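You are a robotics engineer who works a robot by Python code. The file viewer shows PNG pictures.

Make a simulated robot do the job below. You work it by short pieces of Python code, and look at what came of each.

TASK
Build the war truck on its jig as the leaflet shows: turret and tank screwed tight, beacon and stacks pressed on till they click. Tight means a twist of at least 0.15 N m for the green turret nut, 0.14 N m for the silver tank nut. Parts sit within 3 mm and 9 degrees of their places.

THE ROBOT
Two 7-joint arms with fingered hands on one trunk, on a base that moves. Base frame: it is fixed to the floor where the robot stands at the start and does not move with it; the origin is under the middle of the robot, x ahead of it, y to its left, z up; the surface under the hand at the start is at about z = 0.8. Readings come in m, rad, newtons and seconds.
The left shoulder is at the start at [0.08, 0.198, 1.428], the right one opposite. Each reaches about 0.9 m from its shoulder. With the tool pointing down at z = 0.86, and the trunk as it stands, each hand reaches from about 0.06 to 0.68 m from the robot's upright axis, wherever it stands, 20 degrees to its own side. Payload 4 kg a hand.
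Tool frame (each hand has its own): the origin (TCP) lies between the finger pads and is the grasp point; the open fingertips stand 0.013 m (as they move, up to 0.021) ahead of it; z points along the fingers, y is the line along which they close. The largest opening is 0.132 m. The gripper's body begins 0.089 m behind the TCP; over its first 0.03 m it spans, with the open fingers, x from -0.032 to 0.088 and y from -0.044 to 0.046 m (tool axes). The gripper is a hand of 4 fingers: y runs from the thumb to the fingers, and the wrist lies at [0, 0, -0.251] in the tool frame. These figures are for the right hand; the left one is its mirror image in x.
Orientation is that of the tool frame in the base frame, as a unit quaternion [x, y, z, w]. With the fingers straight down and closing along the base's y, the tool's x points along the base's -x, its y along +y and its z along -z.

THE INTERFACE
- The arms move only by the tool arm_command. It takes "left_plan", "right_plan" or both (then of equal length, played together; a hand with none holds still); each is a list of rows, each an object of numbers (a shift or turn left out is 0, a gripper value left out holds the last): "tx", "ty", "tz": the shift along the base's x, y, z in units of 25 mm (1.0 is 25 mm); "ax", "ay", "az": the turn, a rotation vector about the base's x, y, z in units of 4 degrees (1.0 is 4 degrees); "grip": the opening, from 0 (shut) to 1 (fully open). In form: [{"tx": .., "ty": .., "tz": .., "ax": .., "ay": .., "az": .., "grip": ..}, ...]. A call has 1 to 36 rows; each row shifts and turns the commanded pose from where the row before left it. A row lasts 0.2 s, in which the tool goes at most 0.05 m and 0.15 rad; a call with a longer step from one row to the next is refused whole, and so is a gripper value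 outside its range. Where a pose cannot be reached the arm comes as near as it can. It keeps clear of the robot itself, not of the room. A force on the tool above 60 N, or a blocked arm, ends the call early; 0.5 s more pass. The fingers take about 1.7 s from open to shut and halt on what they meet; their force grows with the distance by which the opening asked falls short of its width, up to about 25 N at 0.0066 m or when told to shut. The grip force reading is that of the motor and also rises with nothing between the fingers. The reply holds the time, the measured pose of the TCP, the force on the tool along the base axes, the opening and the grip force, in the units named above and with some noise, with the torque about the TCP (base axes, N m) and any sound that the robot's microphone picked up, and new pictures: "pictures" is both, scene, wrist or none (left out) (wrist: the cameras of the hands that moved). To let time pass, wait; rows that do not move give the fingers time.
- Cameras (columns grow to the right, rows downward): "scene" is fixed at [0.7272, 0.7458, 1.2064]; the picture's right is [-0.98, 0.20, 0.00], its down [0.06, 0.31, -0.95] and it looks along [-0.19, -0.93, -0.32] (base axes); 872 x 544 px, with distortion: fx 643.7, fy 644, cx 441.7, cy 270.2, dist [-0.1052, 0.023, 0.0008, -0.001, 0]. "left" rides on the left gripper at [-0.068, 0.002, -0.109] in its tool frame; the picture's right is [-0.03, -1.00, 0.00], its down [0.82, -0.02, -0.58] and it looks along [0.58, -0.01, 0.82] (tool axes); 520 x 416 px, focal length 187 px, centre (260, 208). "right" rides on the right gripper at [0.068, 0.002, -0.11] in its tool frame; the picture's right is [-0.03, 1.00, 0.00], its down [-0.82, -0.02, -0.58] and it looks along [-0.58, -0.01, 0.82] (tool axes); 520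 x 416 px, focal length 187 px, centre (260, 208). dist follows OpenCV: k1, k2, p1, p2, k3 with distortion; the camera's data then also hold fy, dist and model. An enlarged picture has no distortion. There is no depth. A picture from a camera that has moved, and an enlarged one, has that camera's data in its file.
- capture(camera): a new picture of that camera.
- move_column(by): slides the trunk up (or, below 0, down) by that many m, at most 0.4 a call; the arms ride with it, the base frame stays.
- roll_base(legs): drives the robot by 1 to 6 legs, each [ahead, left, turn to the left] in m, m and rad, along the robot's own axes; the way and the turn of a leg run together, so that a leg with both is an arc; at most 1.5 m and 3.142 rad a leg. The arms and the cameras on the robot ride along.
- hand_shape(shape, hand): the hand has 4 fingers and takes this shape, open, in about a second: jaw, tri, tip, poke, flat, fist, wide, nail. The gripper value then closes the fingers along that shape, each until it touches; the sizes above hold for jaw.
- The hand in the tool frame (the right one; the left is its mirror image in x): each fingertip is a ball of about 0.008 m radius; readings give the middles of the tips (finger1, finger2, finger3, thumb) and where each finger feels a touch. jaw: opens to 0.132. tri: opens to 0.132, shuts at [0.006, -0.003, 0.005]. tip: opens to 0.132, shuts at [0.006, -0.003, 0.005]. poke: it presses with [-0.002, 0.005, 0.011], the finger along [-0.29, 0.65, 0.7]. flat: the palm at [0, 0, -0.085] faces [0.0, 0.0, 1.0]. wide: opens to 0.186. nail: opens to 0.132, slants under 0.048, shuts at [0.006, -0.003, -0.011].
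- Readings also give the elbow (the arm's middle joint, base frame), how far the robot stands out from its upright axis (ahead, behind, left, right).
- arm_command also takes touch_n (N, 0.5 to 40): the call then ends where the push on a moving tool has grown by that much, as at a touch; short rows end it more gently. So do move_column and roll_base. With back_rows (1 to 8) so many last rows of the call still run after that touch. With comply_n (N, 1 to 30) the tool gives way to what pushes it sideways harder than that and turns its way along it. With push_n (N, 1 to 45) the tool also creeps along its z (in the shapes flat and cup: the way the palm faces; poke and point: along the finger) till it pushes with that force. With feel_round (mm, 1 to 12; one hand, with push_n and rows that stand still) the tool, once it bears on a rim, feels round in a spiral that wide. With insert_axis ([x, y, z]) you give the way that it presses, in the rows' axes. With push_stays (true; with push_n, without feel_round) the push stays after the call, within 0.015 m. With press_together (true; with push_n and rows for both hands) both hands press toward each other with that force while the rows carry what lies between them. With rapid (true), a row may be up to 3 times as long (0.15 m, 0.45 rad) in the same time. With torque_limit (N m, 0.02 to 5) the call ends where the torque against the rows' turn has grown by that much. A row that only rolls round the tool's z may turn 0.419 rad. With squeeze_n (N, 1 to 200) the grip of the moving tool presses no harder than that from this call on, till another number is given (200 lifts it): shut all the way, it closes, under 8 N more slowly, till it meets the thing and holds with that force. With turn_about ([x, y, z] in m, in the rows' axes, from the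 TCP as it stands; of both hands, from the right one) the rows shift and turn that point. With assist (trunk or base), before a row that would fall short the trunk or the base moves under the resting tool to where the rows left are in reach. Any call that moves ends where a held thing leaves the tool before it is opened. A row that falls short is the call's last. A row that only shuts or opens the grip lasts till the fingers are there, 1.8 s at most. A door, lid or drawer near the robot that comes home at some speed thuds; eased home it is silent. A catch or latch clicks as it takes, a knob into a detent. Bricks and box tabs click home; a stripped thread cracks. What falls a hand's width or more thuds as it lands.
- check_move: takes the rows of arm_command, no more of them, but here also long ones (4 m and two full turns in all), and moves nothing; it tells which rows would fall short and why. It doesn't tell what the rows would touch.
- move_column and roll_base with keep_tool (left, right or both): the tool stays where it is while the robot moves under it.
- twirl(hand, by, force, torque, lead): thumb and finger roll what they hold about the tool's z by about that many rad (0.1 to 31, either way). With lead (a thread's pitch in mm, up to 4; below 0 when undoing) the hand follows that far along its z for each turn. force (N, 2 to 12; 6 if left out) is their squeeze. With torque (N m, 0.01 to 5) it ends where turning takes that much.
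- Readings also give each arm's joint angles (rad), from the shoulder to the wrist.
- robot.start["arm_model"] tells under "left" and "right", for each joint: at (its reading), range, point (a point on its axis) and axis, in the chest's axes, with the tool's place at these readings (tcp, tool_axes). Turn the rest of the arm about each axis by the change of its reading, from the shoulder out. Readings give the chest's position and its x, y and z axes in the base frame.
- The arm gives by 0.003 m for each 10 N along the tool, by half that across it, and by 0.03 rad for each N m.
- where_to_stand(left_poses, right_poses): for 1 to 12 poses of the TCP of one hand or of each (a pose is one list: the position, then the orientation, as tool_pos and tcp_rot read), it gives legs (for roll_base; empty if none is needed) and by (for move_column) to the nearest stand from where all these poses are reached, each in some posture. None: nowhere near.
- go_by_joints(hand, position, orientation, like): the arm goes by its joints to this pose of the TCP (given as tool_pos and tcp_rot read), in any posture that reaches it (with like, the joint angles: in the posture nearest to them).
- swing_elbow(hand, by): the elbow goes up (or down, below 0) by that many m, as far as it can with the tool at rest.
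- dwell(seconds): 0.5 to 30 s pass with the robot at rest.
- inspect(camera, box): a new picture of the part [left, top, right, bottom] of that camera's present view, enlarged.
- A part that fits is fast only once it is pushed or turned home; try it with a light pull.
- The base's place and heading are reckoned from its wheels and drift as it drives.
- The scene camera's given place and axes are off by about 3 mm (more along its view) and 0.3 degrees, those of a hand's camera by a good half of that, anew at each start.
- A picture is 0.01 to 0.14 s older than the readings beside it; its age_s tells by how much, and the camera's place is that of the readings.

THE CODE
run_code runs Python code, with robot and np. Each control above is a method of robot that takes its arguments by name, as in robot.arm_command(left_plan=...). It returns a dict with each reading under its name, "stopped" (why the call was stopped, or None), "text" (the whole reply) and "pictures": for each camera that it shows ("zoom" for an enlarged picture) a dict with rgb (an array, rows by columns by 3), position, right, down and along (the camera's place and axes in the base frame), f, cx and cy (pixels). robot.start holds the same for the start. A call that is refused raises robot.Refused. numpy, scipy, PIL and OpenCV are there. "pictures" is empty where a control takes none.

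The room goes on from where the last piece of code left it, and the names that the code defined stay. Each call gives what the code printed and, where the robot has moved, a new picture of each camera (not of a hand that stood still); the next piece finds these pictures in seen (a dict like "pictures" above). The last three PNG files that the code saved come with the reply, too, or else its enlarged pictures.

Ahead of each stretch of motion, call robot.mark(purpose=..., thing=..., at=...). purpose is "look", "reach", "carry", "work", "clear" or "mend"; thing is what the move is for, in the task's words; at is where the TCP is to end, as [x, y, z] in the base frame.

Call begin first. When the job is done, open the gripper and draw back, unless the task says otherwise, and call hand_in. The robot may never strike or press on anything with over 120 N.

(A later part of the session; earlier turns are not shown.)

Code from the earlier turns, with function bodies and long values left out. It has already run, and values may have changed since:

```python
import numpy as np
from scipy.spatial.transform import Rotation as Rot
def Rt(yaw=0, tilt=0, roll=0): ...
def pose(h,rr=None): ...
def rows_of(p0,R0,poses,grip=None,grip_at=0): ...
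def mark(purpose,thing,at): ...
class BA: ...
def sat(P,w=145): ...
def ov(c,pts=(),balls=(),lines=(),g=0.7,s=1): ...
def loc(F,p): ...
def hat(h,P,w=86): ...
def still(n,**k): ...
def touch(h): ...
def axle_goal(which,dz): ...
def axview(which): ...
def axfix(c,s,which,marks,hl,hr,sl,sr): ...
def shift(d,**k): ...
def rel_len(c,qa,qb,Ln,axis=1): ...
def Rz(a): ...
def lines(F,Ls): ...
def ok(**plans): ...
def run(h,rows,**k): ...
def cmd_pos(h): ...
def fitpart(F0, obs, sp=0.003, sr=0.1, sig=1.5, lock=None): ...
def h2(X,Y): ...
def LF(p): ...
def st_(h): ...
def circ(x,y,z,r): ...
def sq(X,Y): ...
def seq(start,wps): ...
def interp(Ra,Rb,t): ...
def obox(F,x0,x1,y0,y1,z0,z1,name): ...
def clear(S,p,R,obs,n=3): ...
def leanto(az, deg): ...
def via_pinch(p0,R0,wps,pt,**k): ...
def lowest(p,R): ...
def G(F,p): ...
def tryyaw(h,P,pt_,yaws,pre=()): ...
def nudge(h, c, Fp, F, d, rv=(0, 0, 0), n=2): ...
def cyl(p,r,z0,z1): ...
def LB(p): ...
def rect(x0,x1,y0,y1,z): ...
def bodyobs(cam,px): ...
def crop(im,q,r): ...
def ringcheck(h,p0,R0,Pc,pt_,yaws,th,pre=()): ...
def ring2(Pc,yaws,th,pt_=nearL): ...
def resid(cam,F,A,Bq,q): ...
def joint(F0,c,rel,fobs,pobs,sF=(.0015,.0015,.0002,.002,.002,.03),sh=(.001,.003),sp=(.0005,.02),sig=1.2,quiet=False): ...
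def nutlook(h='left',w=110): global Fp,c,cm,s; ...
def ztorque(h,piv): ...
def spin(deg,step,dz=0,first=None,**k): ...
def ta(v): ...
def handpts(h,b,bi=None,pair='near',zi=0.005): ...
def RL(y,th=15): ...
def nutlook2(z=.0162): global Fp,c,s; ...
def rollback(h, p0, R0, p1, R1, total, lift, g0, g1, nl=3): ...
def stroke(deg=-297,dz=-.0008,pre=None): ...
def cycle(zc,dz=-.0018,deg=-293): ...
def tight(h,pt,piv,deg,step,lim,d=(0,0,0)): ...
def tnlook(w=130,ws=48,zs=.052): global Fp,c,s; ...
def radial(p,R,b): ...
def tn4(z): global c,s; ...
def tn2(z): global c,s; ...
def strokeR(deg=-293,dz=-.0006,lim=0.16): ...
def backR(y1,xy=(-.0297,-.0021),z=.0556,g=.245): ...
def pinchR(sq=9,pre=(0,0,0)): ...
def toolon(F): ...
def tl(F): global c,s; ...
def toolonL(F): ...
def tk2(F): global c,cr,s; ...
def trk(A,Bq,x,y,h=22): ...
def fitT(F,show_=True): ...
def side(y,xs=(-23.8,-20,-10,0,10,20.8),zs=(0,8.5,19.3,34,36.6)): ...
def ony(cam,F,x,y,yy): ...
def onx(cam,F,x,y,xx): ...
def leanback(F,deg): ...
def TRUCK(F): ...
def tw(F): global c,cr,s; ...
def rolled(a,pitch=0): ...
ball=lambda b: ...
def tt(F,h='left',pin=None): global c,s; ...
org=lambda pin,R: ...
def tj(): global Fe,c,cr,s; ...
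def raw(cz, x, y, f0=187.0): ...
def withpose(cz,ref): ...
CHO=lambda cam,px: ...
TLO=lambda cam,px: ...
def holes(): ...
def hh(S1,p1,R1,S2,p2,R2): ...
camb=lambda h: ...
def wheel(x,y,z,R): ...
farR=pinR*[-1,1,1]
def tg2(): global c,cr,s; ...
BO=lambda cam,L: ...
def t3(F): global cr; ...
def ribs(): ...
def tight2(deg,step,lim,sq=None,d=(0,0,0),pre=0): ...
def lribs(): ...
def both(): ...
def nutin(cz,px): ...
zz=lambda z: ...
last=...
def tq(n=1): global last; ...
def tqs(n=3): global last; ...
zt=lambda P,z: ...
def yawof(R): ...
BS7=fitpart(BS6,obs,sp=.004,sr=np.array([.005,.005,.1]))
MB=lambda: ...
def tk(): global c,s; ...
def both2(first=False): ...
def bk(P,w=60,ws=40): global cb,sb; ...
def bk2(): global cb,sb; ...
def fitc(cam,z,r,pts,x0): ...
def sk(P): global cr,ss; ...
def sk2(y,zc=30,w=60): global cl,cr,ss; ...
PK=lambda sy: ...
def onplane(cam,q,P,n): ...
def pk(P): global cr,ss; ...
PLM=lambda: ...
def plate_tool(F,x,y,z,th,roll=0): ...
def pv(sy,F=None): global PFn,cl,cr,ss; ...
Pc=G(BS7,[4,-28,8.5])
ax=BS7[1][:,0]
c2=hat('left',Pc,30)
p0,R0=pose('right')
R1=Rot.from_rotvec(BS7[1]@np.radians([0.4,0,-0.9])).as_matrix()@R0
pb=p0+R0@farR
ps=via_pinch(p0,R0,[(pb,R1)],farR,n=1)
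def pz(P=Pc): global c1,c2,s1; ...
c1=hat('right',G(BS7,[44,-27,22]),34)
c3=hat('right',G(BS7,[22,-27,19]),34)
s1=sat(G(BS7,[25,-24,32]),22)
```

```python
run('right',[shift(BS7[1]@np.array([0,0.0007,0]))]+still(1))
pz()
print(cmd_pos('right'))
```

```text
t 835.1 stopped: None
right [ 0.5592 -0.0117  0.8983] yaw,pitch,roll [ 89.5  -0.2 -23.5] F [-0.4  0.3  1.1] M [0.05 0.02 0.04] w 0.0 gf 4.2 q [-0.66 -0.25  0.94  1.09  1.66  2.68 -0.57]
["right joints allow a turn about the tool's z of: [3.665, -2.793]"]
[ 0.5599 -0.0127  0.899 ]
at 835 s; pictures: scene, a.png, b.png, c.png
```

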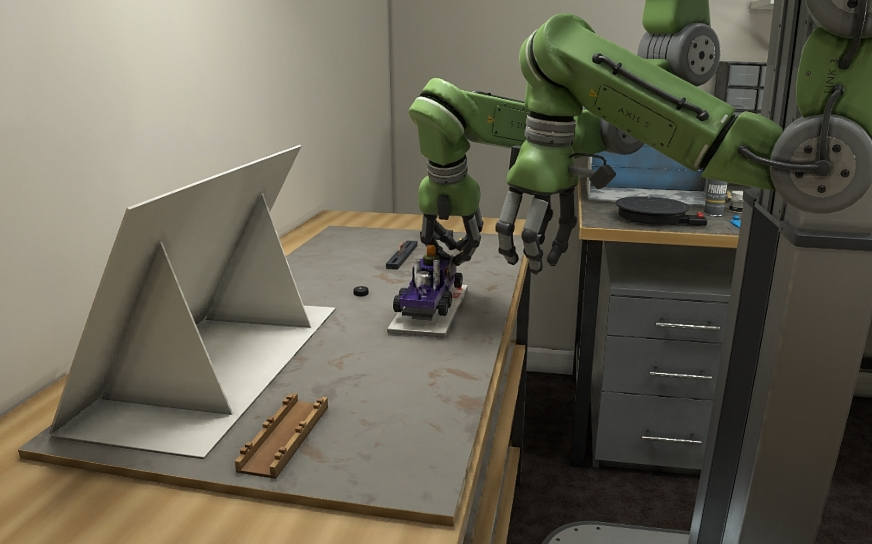

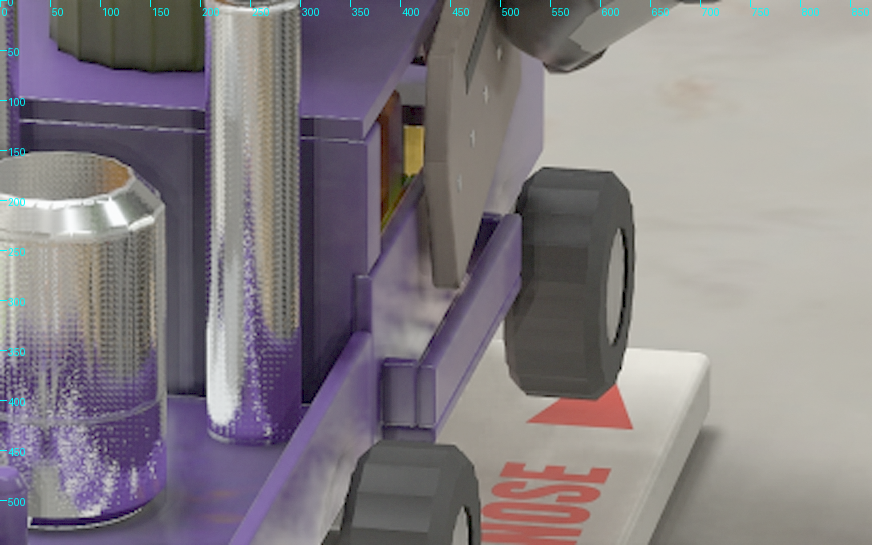

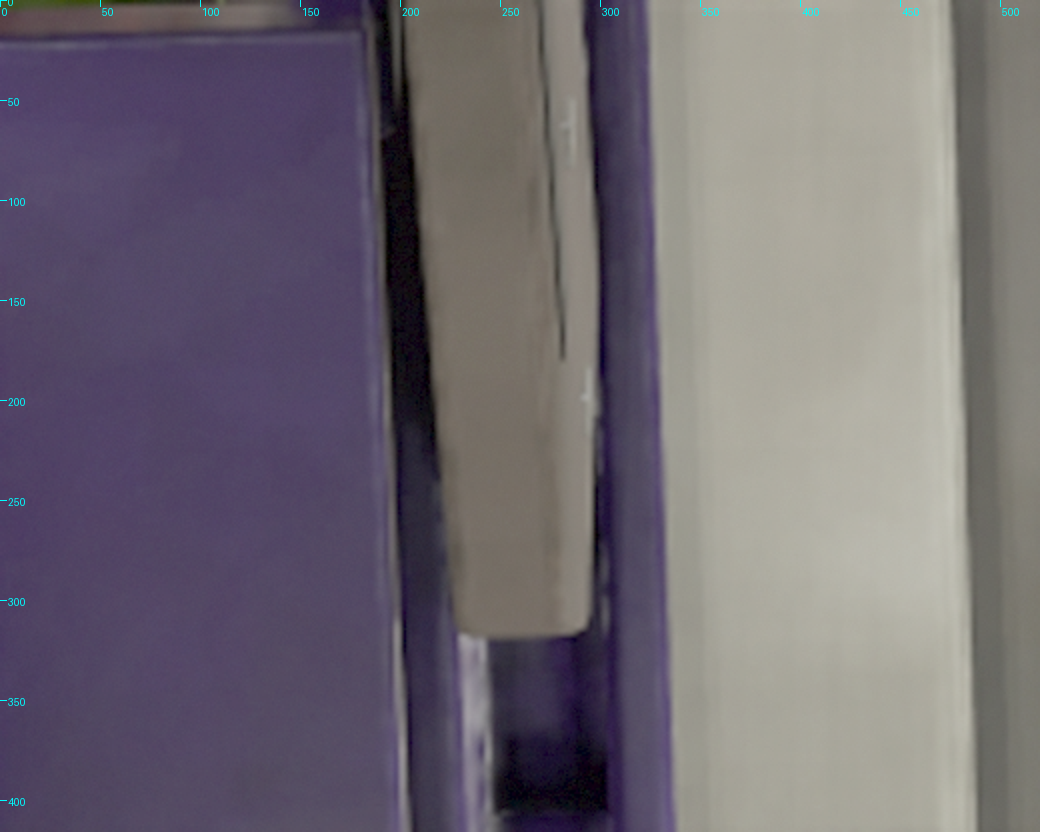

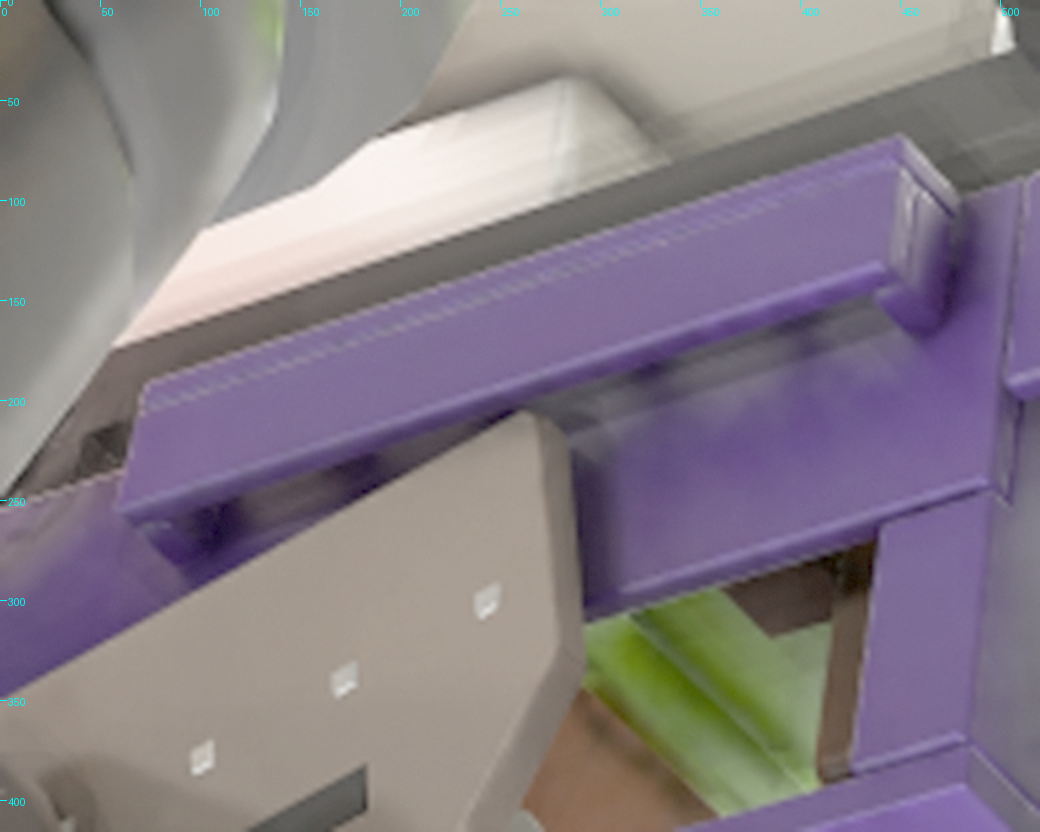

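```python
p0,R0=pose('right')
pb=p0+R0@farR
R1=Rot.from_rotvec(BS7[1]@np.radians([2.0,0,0])).as_matrix()@R0
ps=via_pinch(p0,R0,[(pb+np.array([0,0,0.0015]),R1)],farR,n=2)
run('right',rows_of(p0,R0,ps)+still(1))
pz()
print(cmd_pos('right'))
```

```text
t 836.0 stopped: None
right [ 0.5592 -0.012   0.8999] yaw,pitch,roll [ 88.6  -2.2 -23.3] F [-0.3  0.5 -0.2] M [ 0.01 -0.02  0.01] w 0.0 gf 4.0 q [-0.67 -0.27  0.92  1.14  1.67  2.64 -0.53]
["right joints allow a turn about the tool's z of: [3.665, -2.967]"]
[ 0.5593 -0.0127  0.9003]
at 836 s; pictures: scene, a.png, b.png, c.png
```

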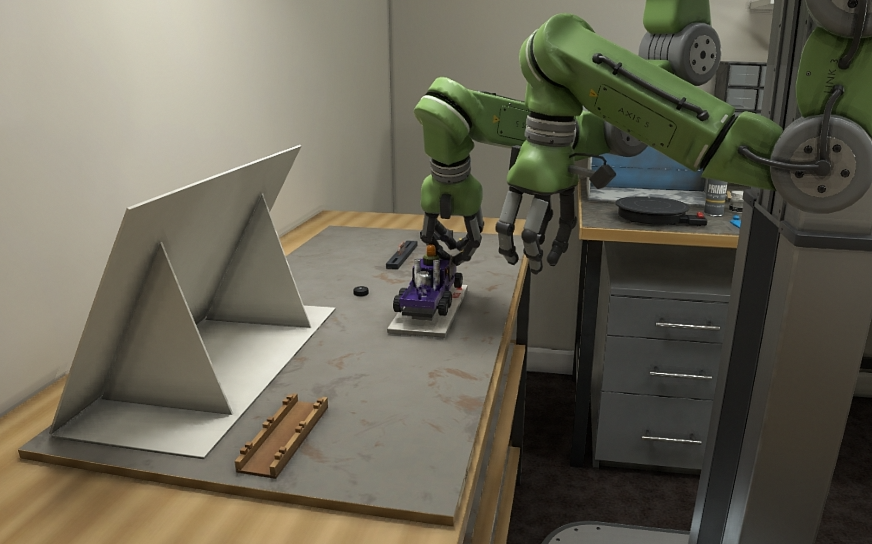

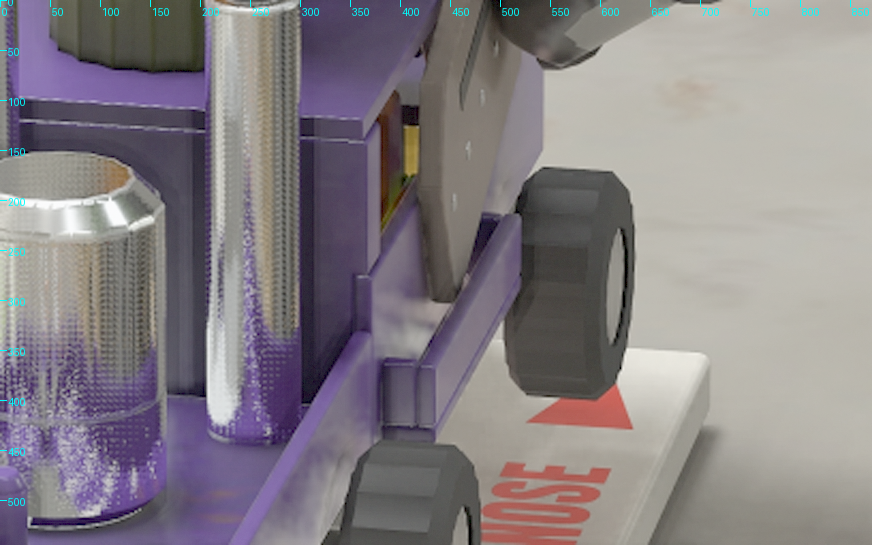

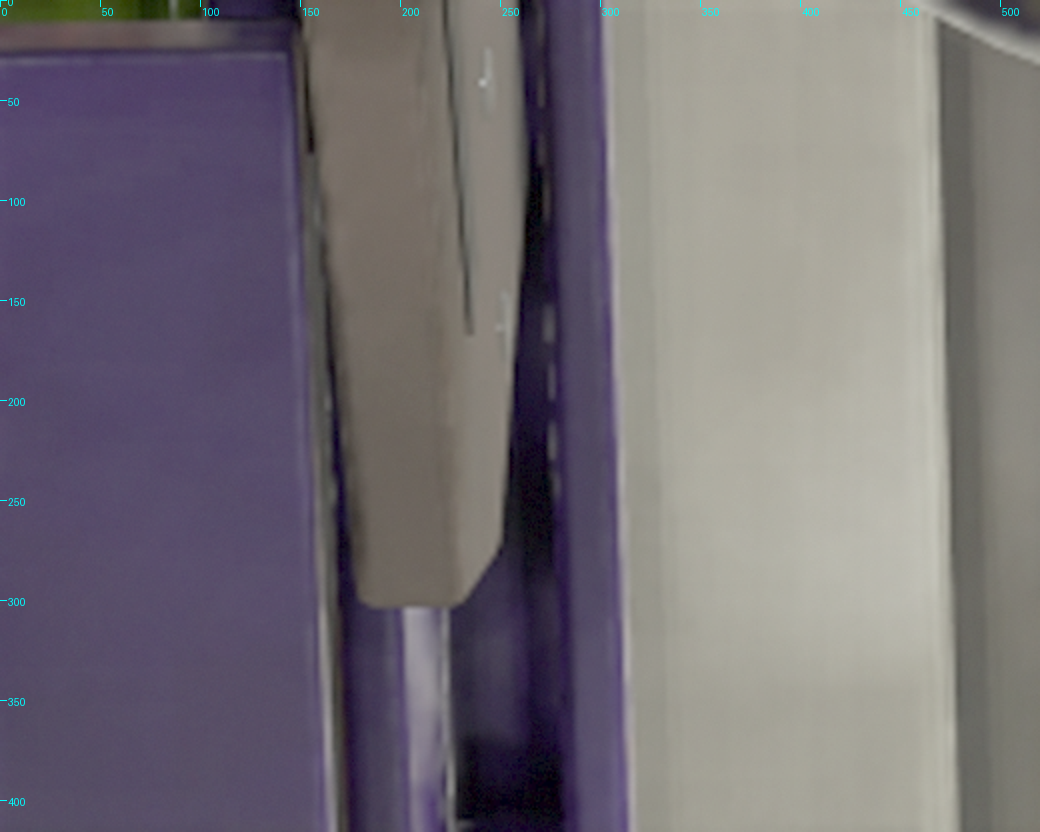

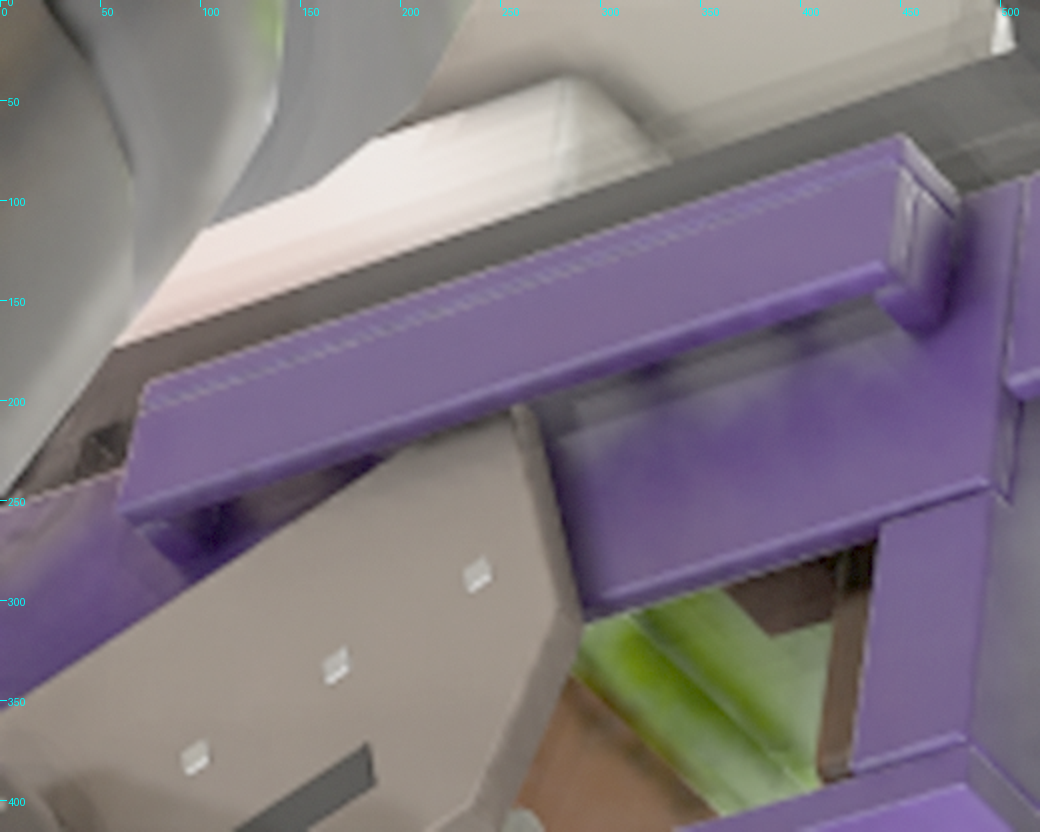

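```python
p0,R0=pose('right')
pb=p0+R0@farR
R1=Rot.from_rotvec(BS7[1]@np.radians([-1.0,0,0])).as_matrix()@R0
ps=via_pinch(p0,R0,[(pb+BS7[1]@np.array([0.0003,-0.0002,-0.0035]),R1)],farR,n=3)
mark('carry','armour plate',ps[-1][0])
run('right',rows_of(p0,R0,ps)+still(1),touch_n=3)
pv(-1)
print(cmd_pos('right'))
```

```text
t 837.0 stopped: None
right [ 0.5607 -0.0132  0.8978] yaw,pitch,roll [ 88.9  -1.3 -23.4] F [-1.   0.5 -0.2] M [-0.01  0.02  0.01] w 0.0 gf 3.8 q [-0.66 -0.25  0.9   1.12  1.68  2.64 -0.54]
["right joints allow a turn about the tool's z of: [3.665, -2.967]"]
corner [  8.8 -24.6   0.8] ball [ 35.5 -25.8  31.4]
[ 0.5594 -0.013   0.8968]
at 837 s; pictures: scene, right, a.png, b.png, c.png
```

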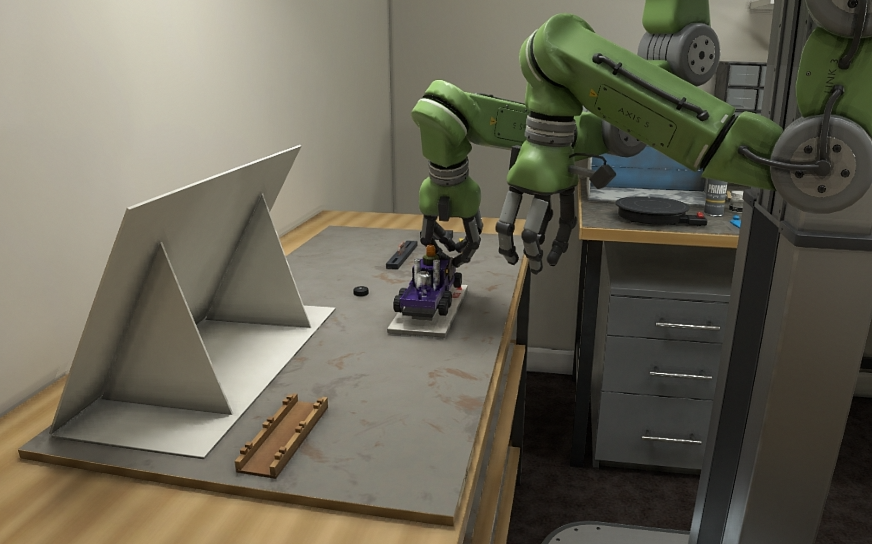

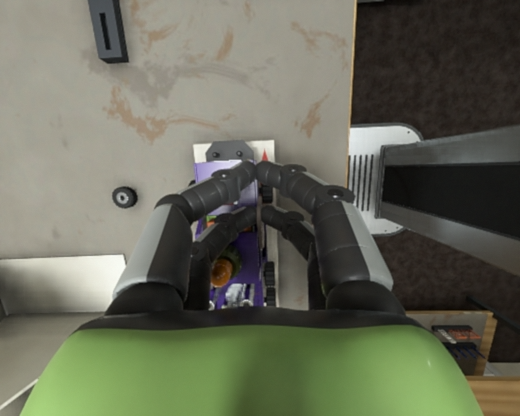

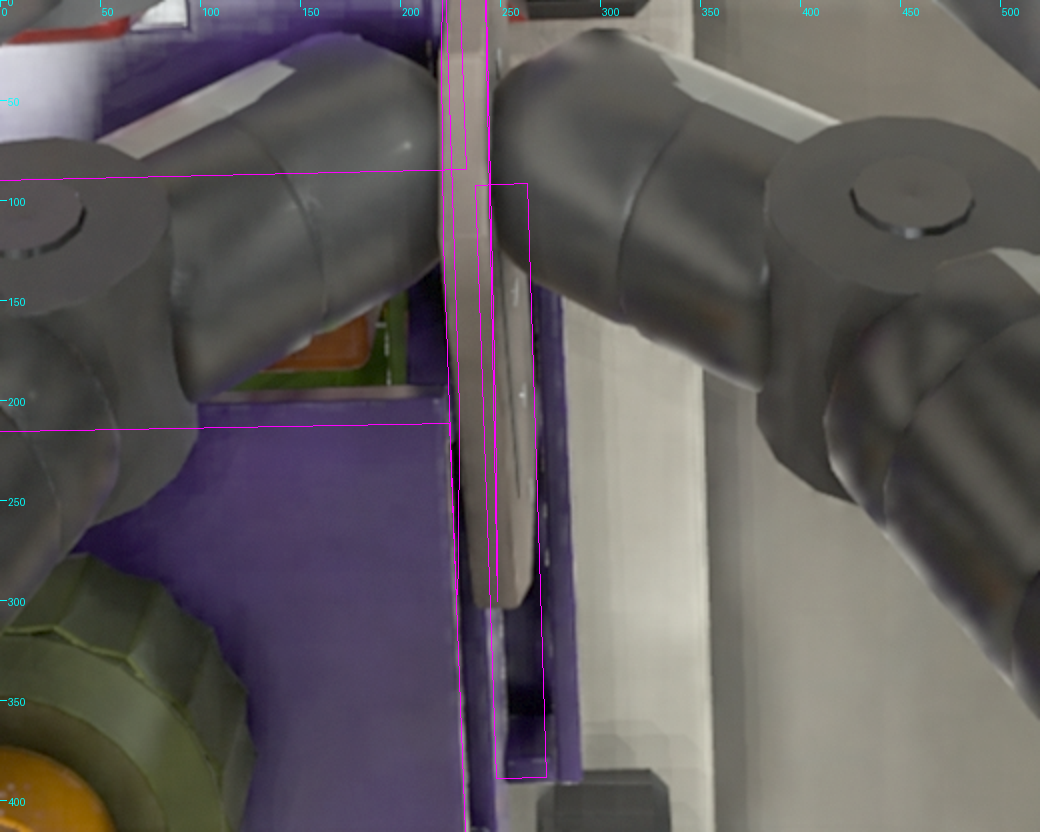

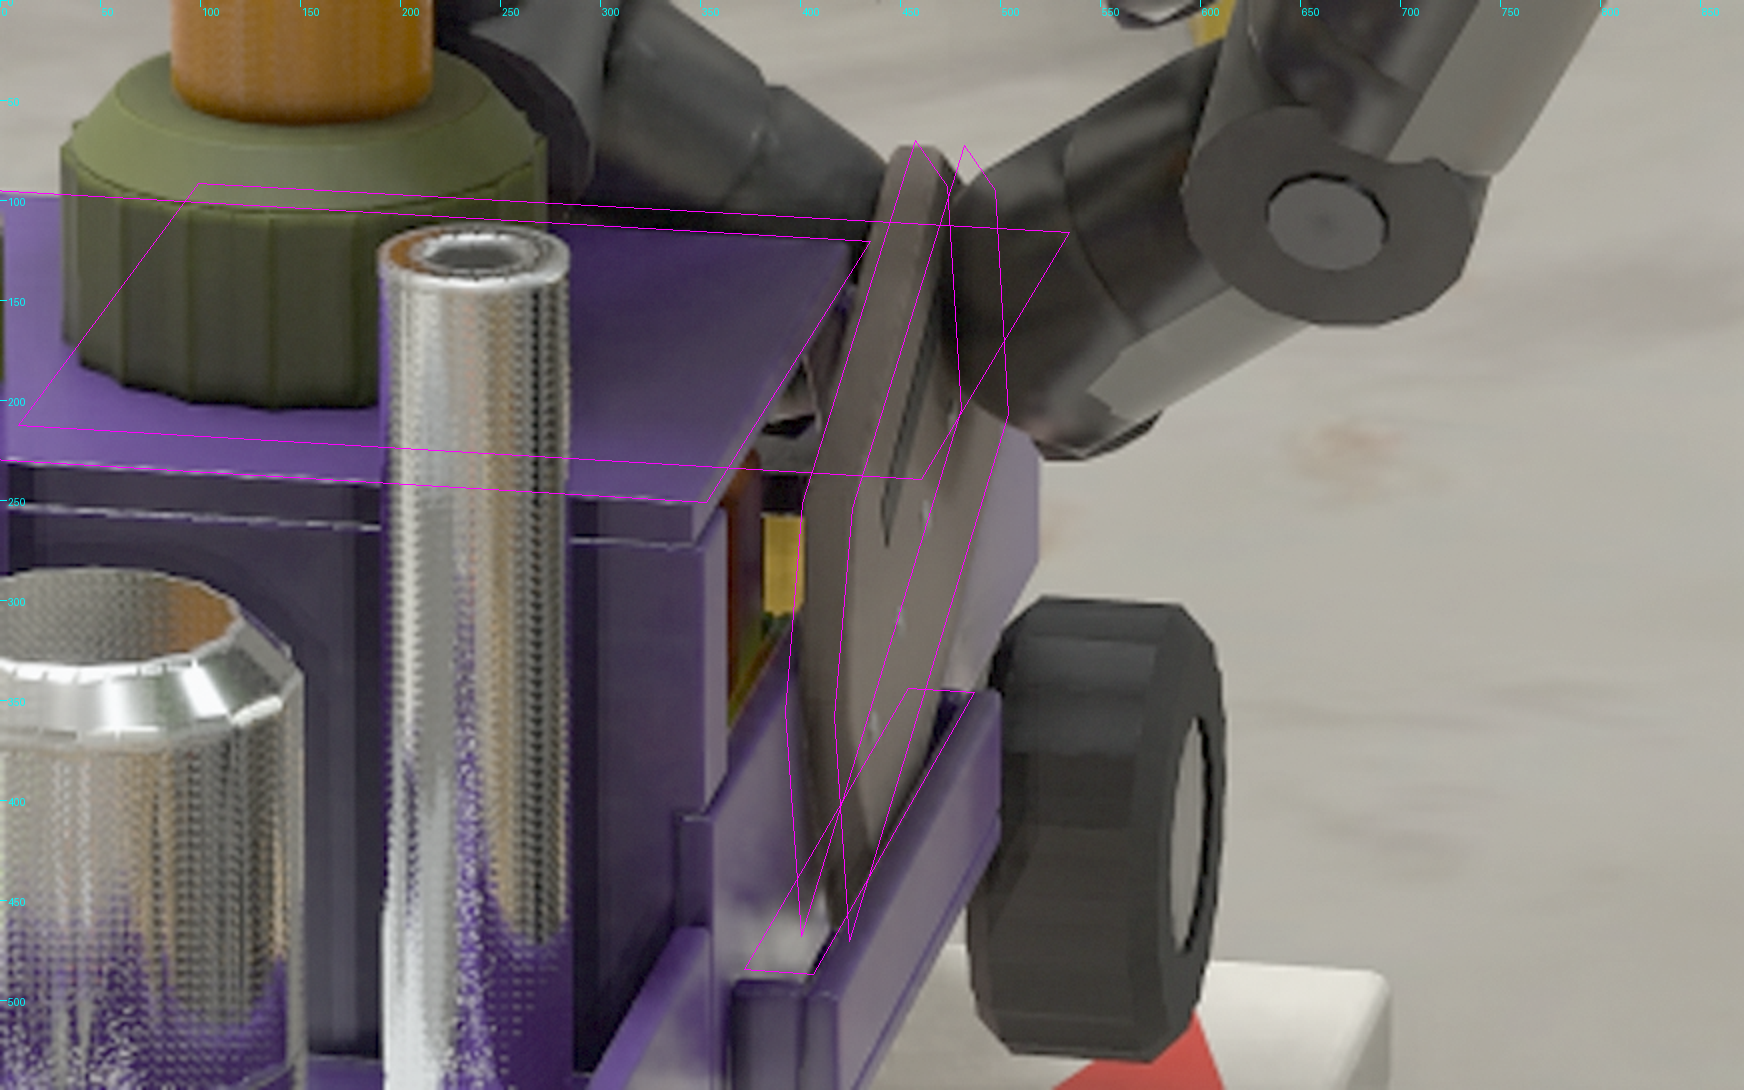

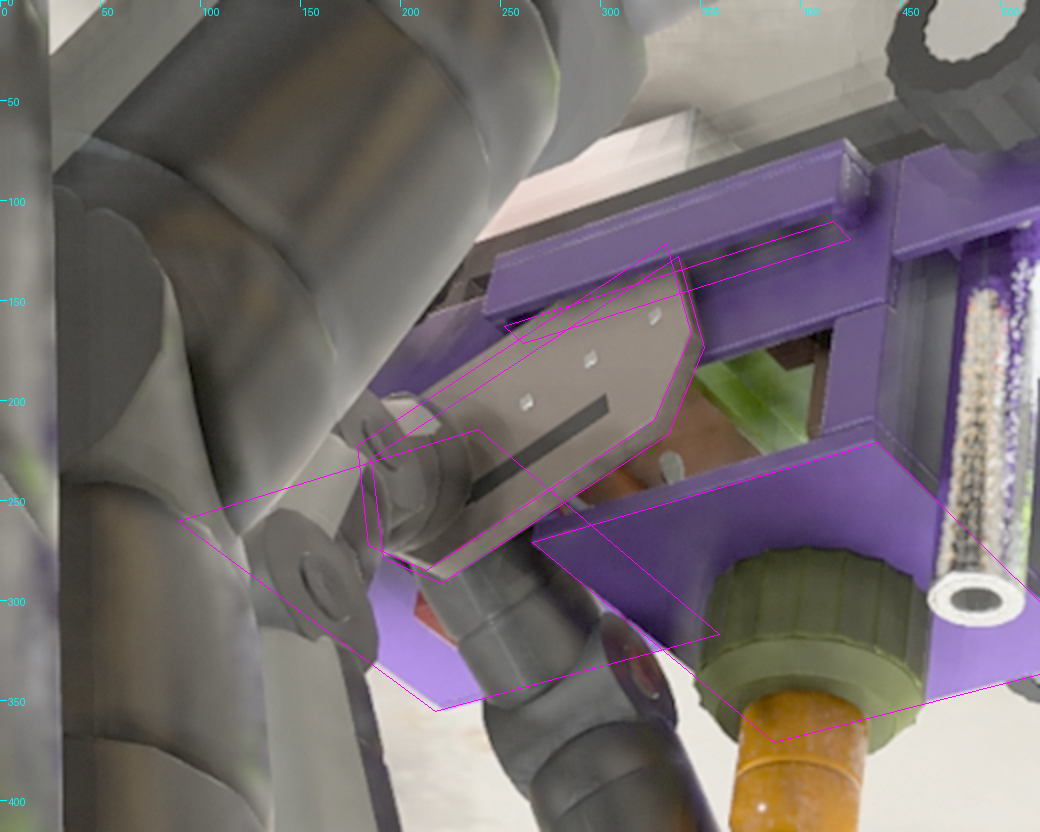

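```python
def FRONT(F):
    m=lambda *a:obox(F,*(np.array(a[:6])/1e3),a[6])
    O=[m(-23.8,20.8,-24.9,24.9,34.3,36.6,'roof'),m(-23.8,76.6,-25.5,25.5,0,19.3,'sides'),m(-13,13,-13,13,36.6,50,'nut'),m(-6.5,6.5,-6.5,6.5,50,67,'beacon'),m(-19.5,30,-31.3,31.3,0,8.5,'pockets'),m(37,63,-39,39,-16,7.3,'fwheels'),m(43,57,-6.2,6.2,19,26.2,'engine')]
    for t in np.linspace(0,1,16):
        x=34-12*t;z=19.3+15.2*t
        for sy in(1,-1): O.append(m(x-3,x,min(sy*22.2,sy*24.8),max(sy*22.2,sy*24.8),z-1,z,'pillar'))
    return O
def PLB(F,sy,x,z,th):
    Rp=F[1]@Rot.from_euler('y',-th,degrees=True).as_matrix();Fp=(G(F,[x,sy*27.3,z]),Rp)
    return [obox(Fp,0,.0434,-.0014,.0014,0,.0165,'plate')]+[obox(Fp,.0067*t,.0434-.0067*t,-.0014,.0014,0,.0165+.009*t,'plate') for t in(.25,.5,.75,1)]
FO=FRONT(BS7);PB=PLB(BS7,-1,8.5,0.8,22)
p0,R0=st_('right');pb=p0+R0@farR;print(loc(BS7,pb)*1000)
# which far ball is the inboard one at yaw 30?
Rp=Rt(30.5)
for s in(1,-1): print(s,(BS7[1].T@(Rp@np.array([0,s*.008,0]))*1000).round(1))
inb=np.array([-0.018,-0.008,0.005])
for x in(58,54,40,29,27):
    p=G(BS7,[x,-33.3,27.5])-Rp@inb
    print(x,clear(handpts('right',.008),p,Rp,FO,3),clear(handpts('right',.008),p,Rp,PB,1))
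for d in([0,0,0],[5,0,1.5],[10,0,3],[15,0,4.5],[20,0,6]):
    p=p0+BS7[1]@np.array(d)/1e3
    print(d,clear(handpts('right',.012),p,R0,FO,3),clear(handpts('right',.012),p,R0,PB,1))
```

```text
[ 35.2041 -26.958   30.9145]
1 [-6.9 -4.1  0. ]
-1 [ 6.9  4.1 -0. ]
58 [(np.float64(1.6), 'sides', [-21.0, -14.0, 11.0]), (np.float64(10.7), 'fwheels', [-15.0, -9.0, 13.0]), (np.float64(13.2), 'pillar', [-18.0, 8.0, 5.0])] [(np.float64(4.7), 'plate', [-18.0, 8.0, 5.0])]
54 [(np.float64(1.6), 'sides', [-21.0, -14.0, 11.0]), (np.float64(10.7), 'fwheels', [-15.0, -9.0, 13.0]), (np.float64(11.4), 'pillar', [-18.0, 8.0, 5.0])] [(np.float64(1.9), 'plate', [-18.0, -8.0, 5.0])]
40 [(np.float64(1.6), 'sides', [-21.0, -14.0, 11.0]), (np.float64(5.0), 'pillar', [-18.0, -8.0, 5.0]), (np.float64(5.0), 'pillar', [-18.0, -8.0, 5.0])] [(np.float64(-5.8), 'plate', [-18.0, -14.0, 1.0])]
29 [(np.float64(0.1), 'pillar', [-18.0, -11.0, 3.0]), (np.float64(0.1), 'pillar', [-18.0, -11.0, 3.0]), (np.float64(0.3), 'pillar', [-18.0, -11.0, 3.0])] [(np.float64(-8.1), 'plate', [-18.0, -16.0, -0.0])]
27 [(np.float64(-0.6), 'pillar', [-18.0, -11.0, 3.0]), (np.float64(-0.5), 'pillar', [-18.0, -11.0, 3.0]), (np.float64(-0.4), 'pillar', [-18.0, -11.0, 3.0])] [(np.float64(-8.5), 'plate', [-18.0, -19.0, -2.0])]
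[0, 0, 0] [(np.float64(2.0), 'sides', [-21.0, -13.0, 13.0]), (np.float64(2.3), 'engine', [-15.0, -18.0, 11.0]), (np.float64(2.8), 'roof', [-18.0, -29.0, -6.0])] [(np.float64(2.3), 'plate', [-18.0, 12.0, 5.0])]
[5, 0, 1.5] [(np.float64(2.1), 'engine', [-15.0, -18.0, 11.0]), (np.float64(3.5), 'sides', [-21.0, -13.0, 13.0]), (np.float64(7.1), 'pillar', [-18.0, -12.0, 5.0])] [(np.float64(2.3), 'plate', [-18.0, 12.0, 5.0])]
[10, 0, 3] [(np.float64(1.5), 'engine', [-21.0, -18.0, 11.0]), (np.float64(5.0), 'sides', [-21.0, -13.0, 13.0]), (np.float64(11.6), 'pillar', [-18.0, -12.0, 5.0])] [(np.float64(2.6), 'plate', [-18.0, 12.0, 5.0])]
[15, 0, 4.5] [(np.float64(2.5), 'engine', [-21.0, -18.0, 11.0]), (np.float64(6.5), 'sides', [-21.0, -13.0, 13.0]), (np.float64(16.1), 'pillar', [-18.0, -12.0, 5.0])] [(np.float64(5.0), 'plate', [-18.0, 12.0, 5.0])]
[20, 0, 6] [(np.float64(3.8), 'engine', [-21.0, -18.0, 11.0]), (np.float64(8.0), 'sides', [-21.0, -13.0, 13.0]), (np.float64(19.2), 'fwheels', [-21.0, 13.0, 13.0])] [(np.float64(8.7), 'plate', [-18.0, 12.0, 5.0])]
at 837 s; pictures: scene
```

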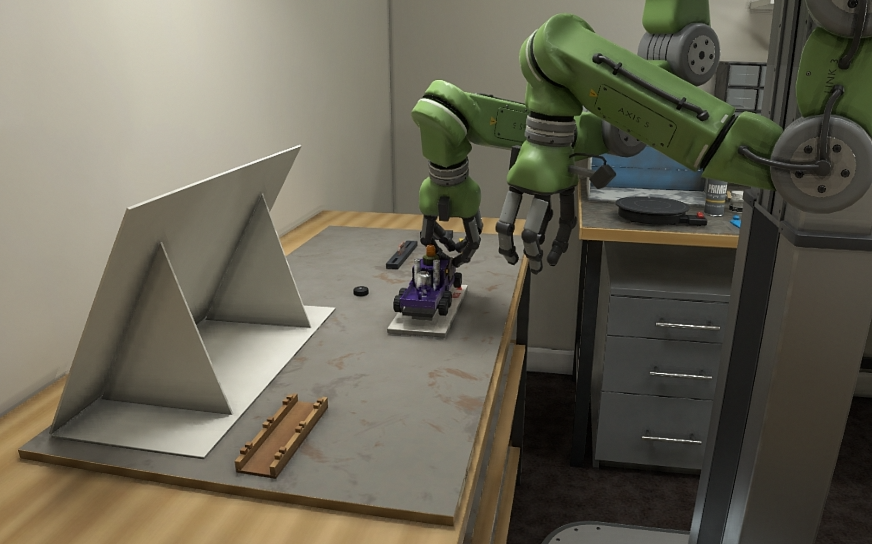

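```python
p0,R0=st_('right')
mark('clear','armour plate',p0+BS7[1]@np.array([0.02,0,0.009]))
run('right',[shift(BS7[1]@np.array([0,-0.0006,0]))]+still(1,grip=0.0085/0.132)+still(1))
touch('right')
pv(-1)
```

```text
t 838.1 stopped: None
right [ 0.5598 -0.0143  0.8958] yaw,pitch,roll [ 88.9  -1.3 -23.4] F [-1.  -0.2 -0.6] M [ 0.02 -0.01  0.  ] w 0.0081 gf 0.2 q [-0.66 -0.25  0.9   1.13  1.68  2.64 -0.53]
["right joints allow a turn about the tool's z of: [3.665, -2.967]"]
[[0.018, 0.0115, 0.005], [-0.0176, 0.0121, 0.0047], [-0.0182, -0.0119, 0.005], [0.0194, -0.0122, 0.005]] []
corner [  9.3 -25.2  -0.5] ball [ 36.  -26.4  30.1]
at 838 s; pictures: scene, right, a.png, b.png, c.png
```

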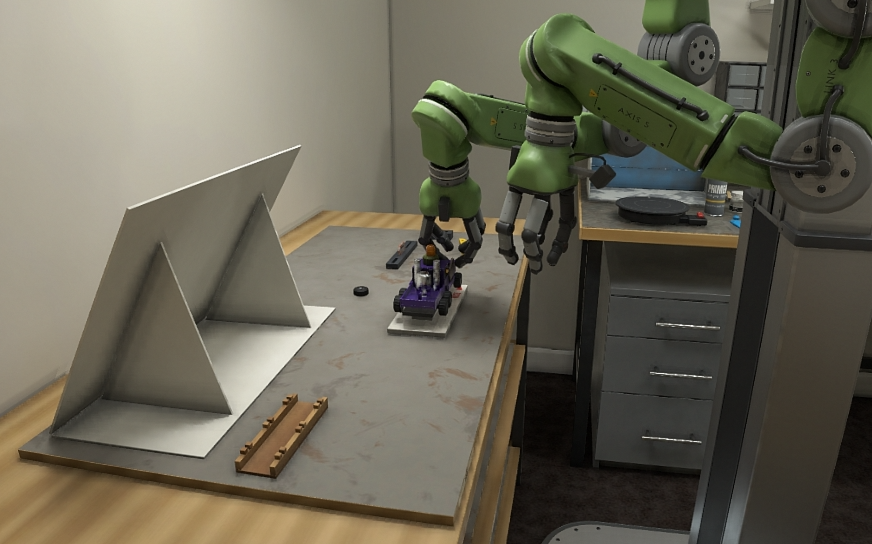

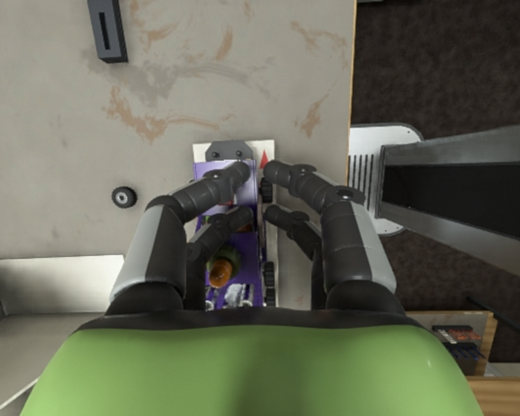

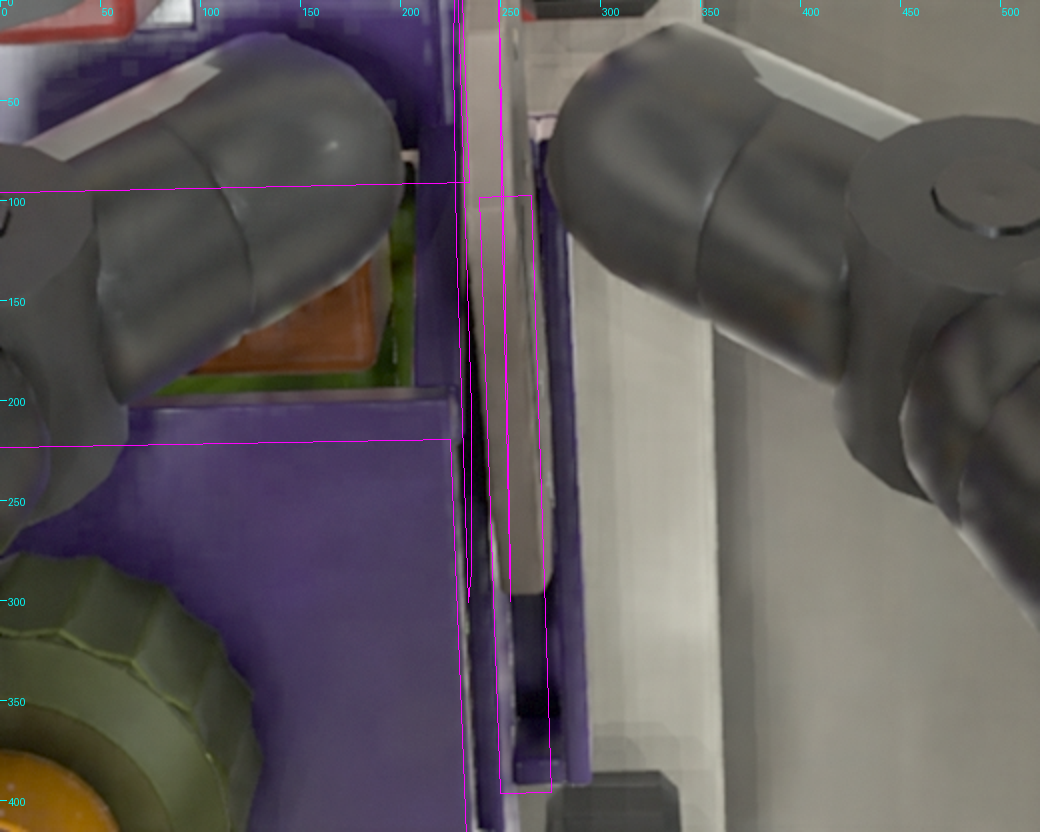

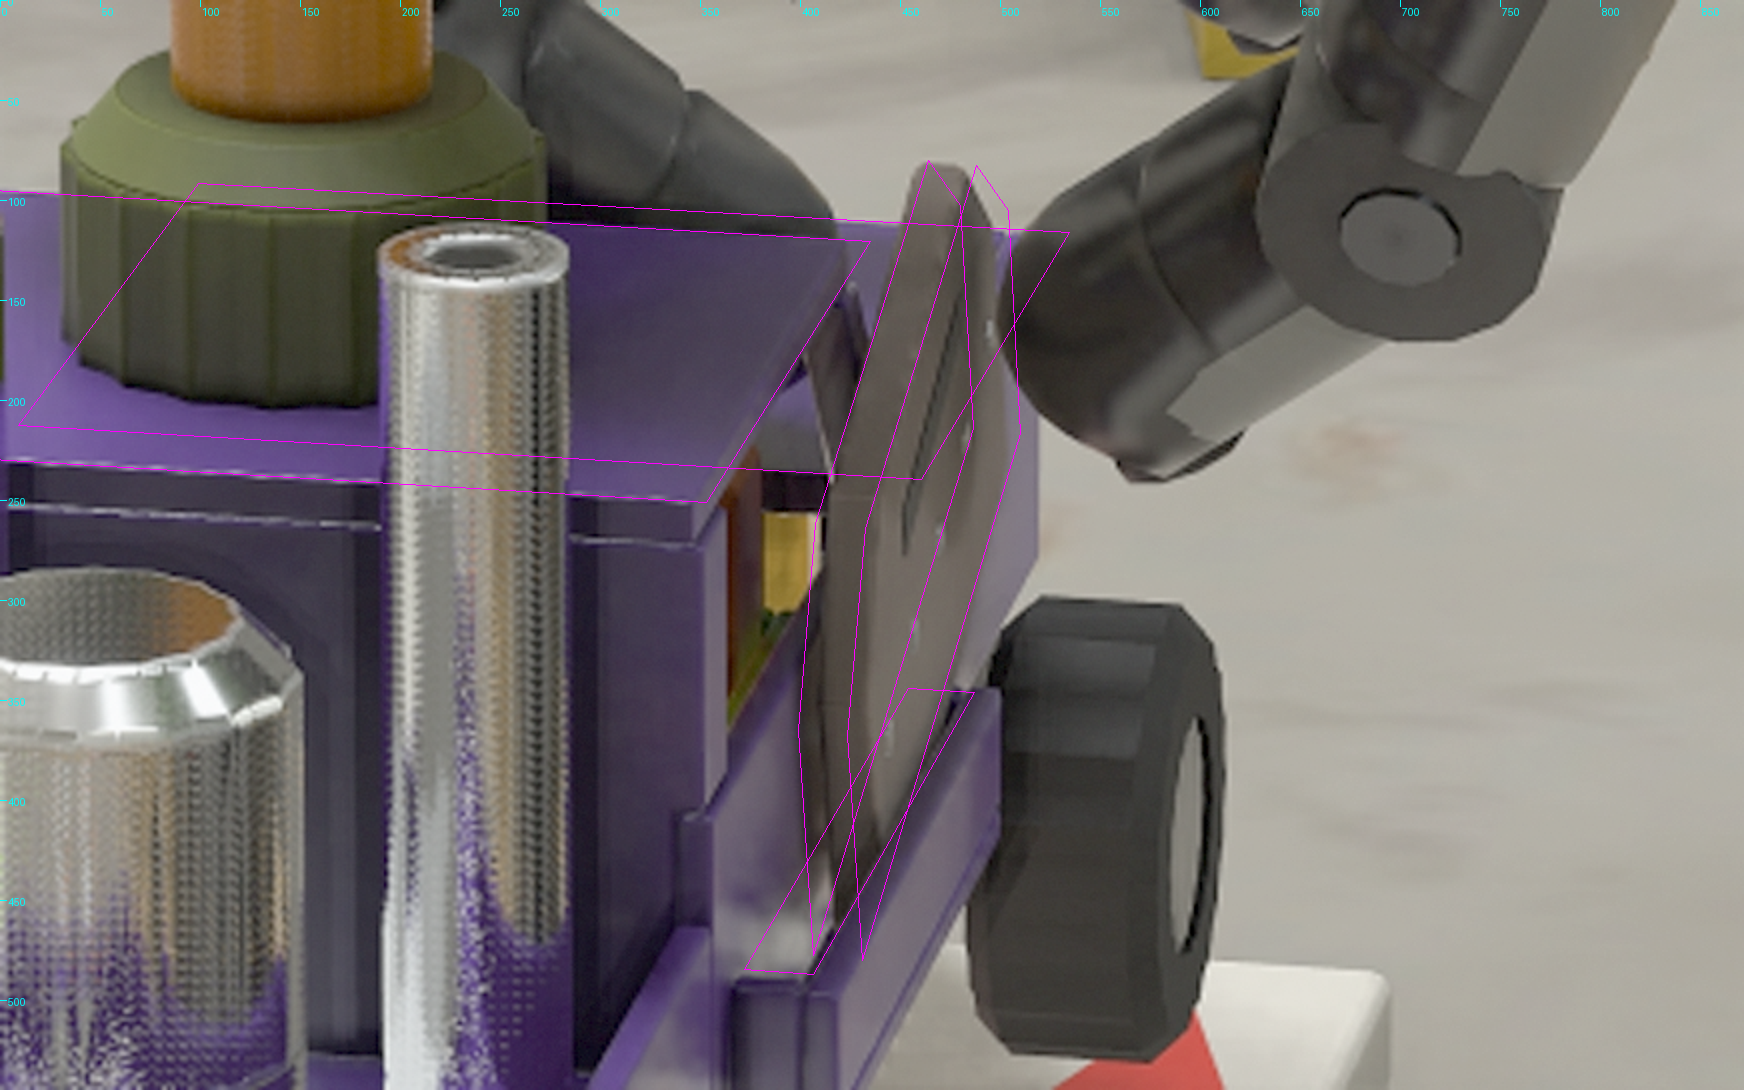

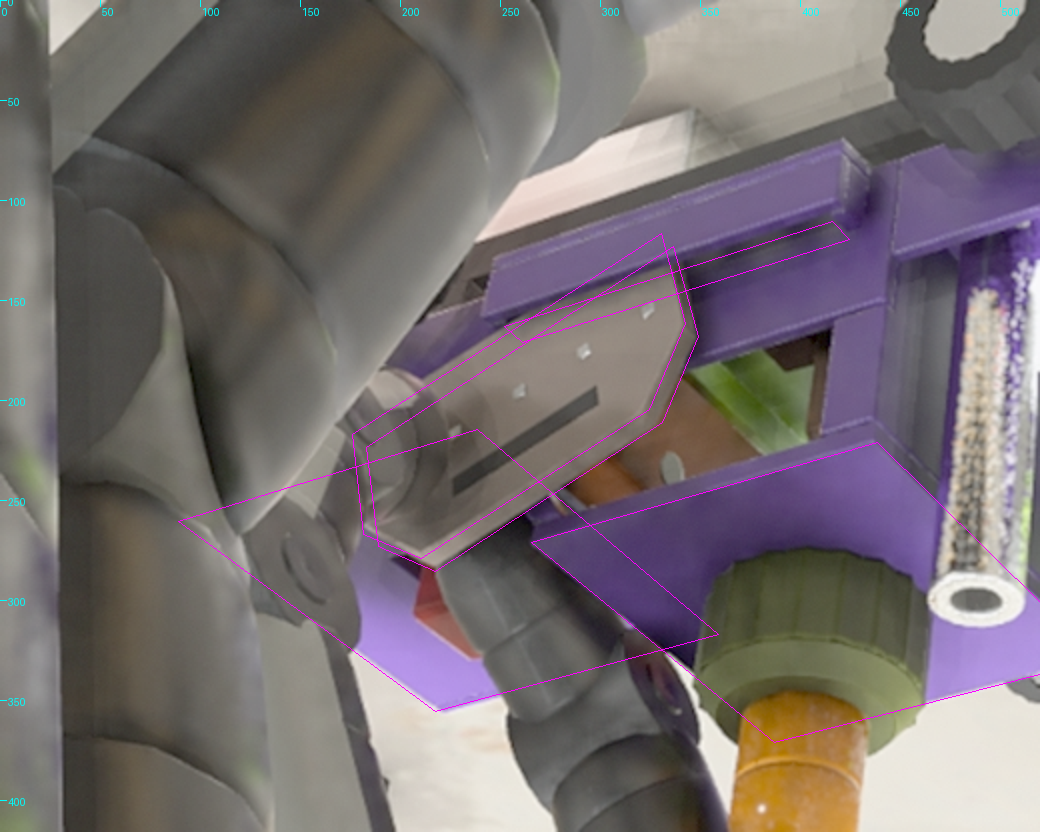

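```python
p0,R0=st_('right');pb=p0+R0@farR
Rp=Rt(30.5);pp=G(BS7,[58,-33.5,28.5])-Rp@inb
wps=[(pb+BS7[1]@np.array([0.005,0,0.005]),R0),(G(BS7,[58,-28,41]),R0),(pp+Rp@farR+BS7[1]@np.array([0.006,0,0.007]),Rot.from_rotvec(Rot.from_matrix(Rp@R0.T).as_rotvec()*0.7).as_matrix()@R0),(pp+Rp@farR,Rp)]
ps=via_pinch(p0,R0,wps,farR,speed=0.008,wspeed=0.12,rad=0.006)
PB=PLB(BS7,-1,8.8,0.8,22)
for i,(p,R) in enumerate(ps):
    b=.0125 if i<8 else .008
    print(i,(loc(BS7,p+R@farR)*1000).round(1),clear(handpts('right',b),p,R,FO,1),clear(handpts('right',b),p,R,PB,1))
rows=rows_of(p0,R0,ps,grip=0.0,grip_at=6)
print(ok(right_plan=rows))
```

```text
0 [ 37.1 -27.6  32.5] [(np.float64(2.3), 'engine', [-15.0, -19.0, 11.0])] [(np.float64(2.8), 'plate', [-18.0, -12.0, 5.0])]
1 [ 41.4 -27.6  35.9] [(np.float64(3.4), 'engine', [-21.0, -19.0, 11.0])] [(np.float64(3.1), 'plate', [-18.0, -12.0, 5.0])]
2 [ 48.7 -27.8  38.3] [(np.float64(5.2), 'engine', [-21.0, -19.0, 11.0])] [(np.float64(5.7), 'plate', [-18.0, -12.0, 5.0])]
3 [ 54.1 -28.   39.8] [(np.float64(6.8), 'engine', [-21.0, -19.0, 11.0])] [(np.float64(9.2), 'plate', [-18.0, 12.0, 5.0])]
4 [ 56.3 -28.9  40. ] [(np.float64(7.7), 'engine', [-21.0, -19.0, 11.0])] [(np.float64(10.2), 'plate', [-18.0, 12.0, 5.0])]
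5 [ 57.4 -30.6  39.4] [(np.float64(9.3), 'engine', [-21.0, -19.0, 11.0])] [(np.float64(10.9), 'plate', [-18.0, 12.0, 5.0])]
6 [ 57.5 -33.   38.1] [(np.float64(9.8), 'sides', [-21.0, -14.0, 13.0])] [(np.float64(11.4), 'plate', [-18.0, 12.0, 5.0])]
7 [ 57.3 -34.6  37.1] [(np.float64(8.9), 'sides', [-21.0, -14.0, 13.0])] [(np.float64(11.3), 'plate', [-18.0, 12.0, 5.0])]
8 [ 56.8 -36.   35.9] [(np.float64(7.5), 'sides', [-21.0, -9.0, 13.0])] [(np.float64(9.0), 'plate', [-18.0, 8.0, 5.0])]
9 [ 56.  -37.   34.5] [(np.float64(6.5), 'sides', [-21.0, -9.0, 13.0])] [(np.float64(8.4), 'plate', [-18.0, 8.0, 5.0])]
10 [ 54.9 -37.5  33. ] [(np.float64(5.5), 'sides', [-21.0, -9.0, 13.0])] [(np.float64(7.4), 'plate', [-18.0, 8.0, 5.0])]
11 [ 53.3 -37.6  31. ] [(np.float64(4.3), 'sides', [-21.0, -9.0, 13.0])] [(np.float64(6.0), 'plate', [-18.0, 8.0, 5.0])]
12 [ 51.7 -37.6  29.2] [(np.float64(3.0), 'sides', [-21.0, -14.0, 11.0])] [(np.float64(5.2), 'plate', [-18.0, 8.0, 5.0])]
13 [ 51.1 -37.6  28.5] [(np.float64(2.5), 'sides', [-21.0, -14.0, 11.0])] [(np.float64(4.9), 'plate', [-18.0, 8.0, 5.0])]
True
at 838 s; pictures: scene
```

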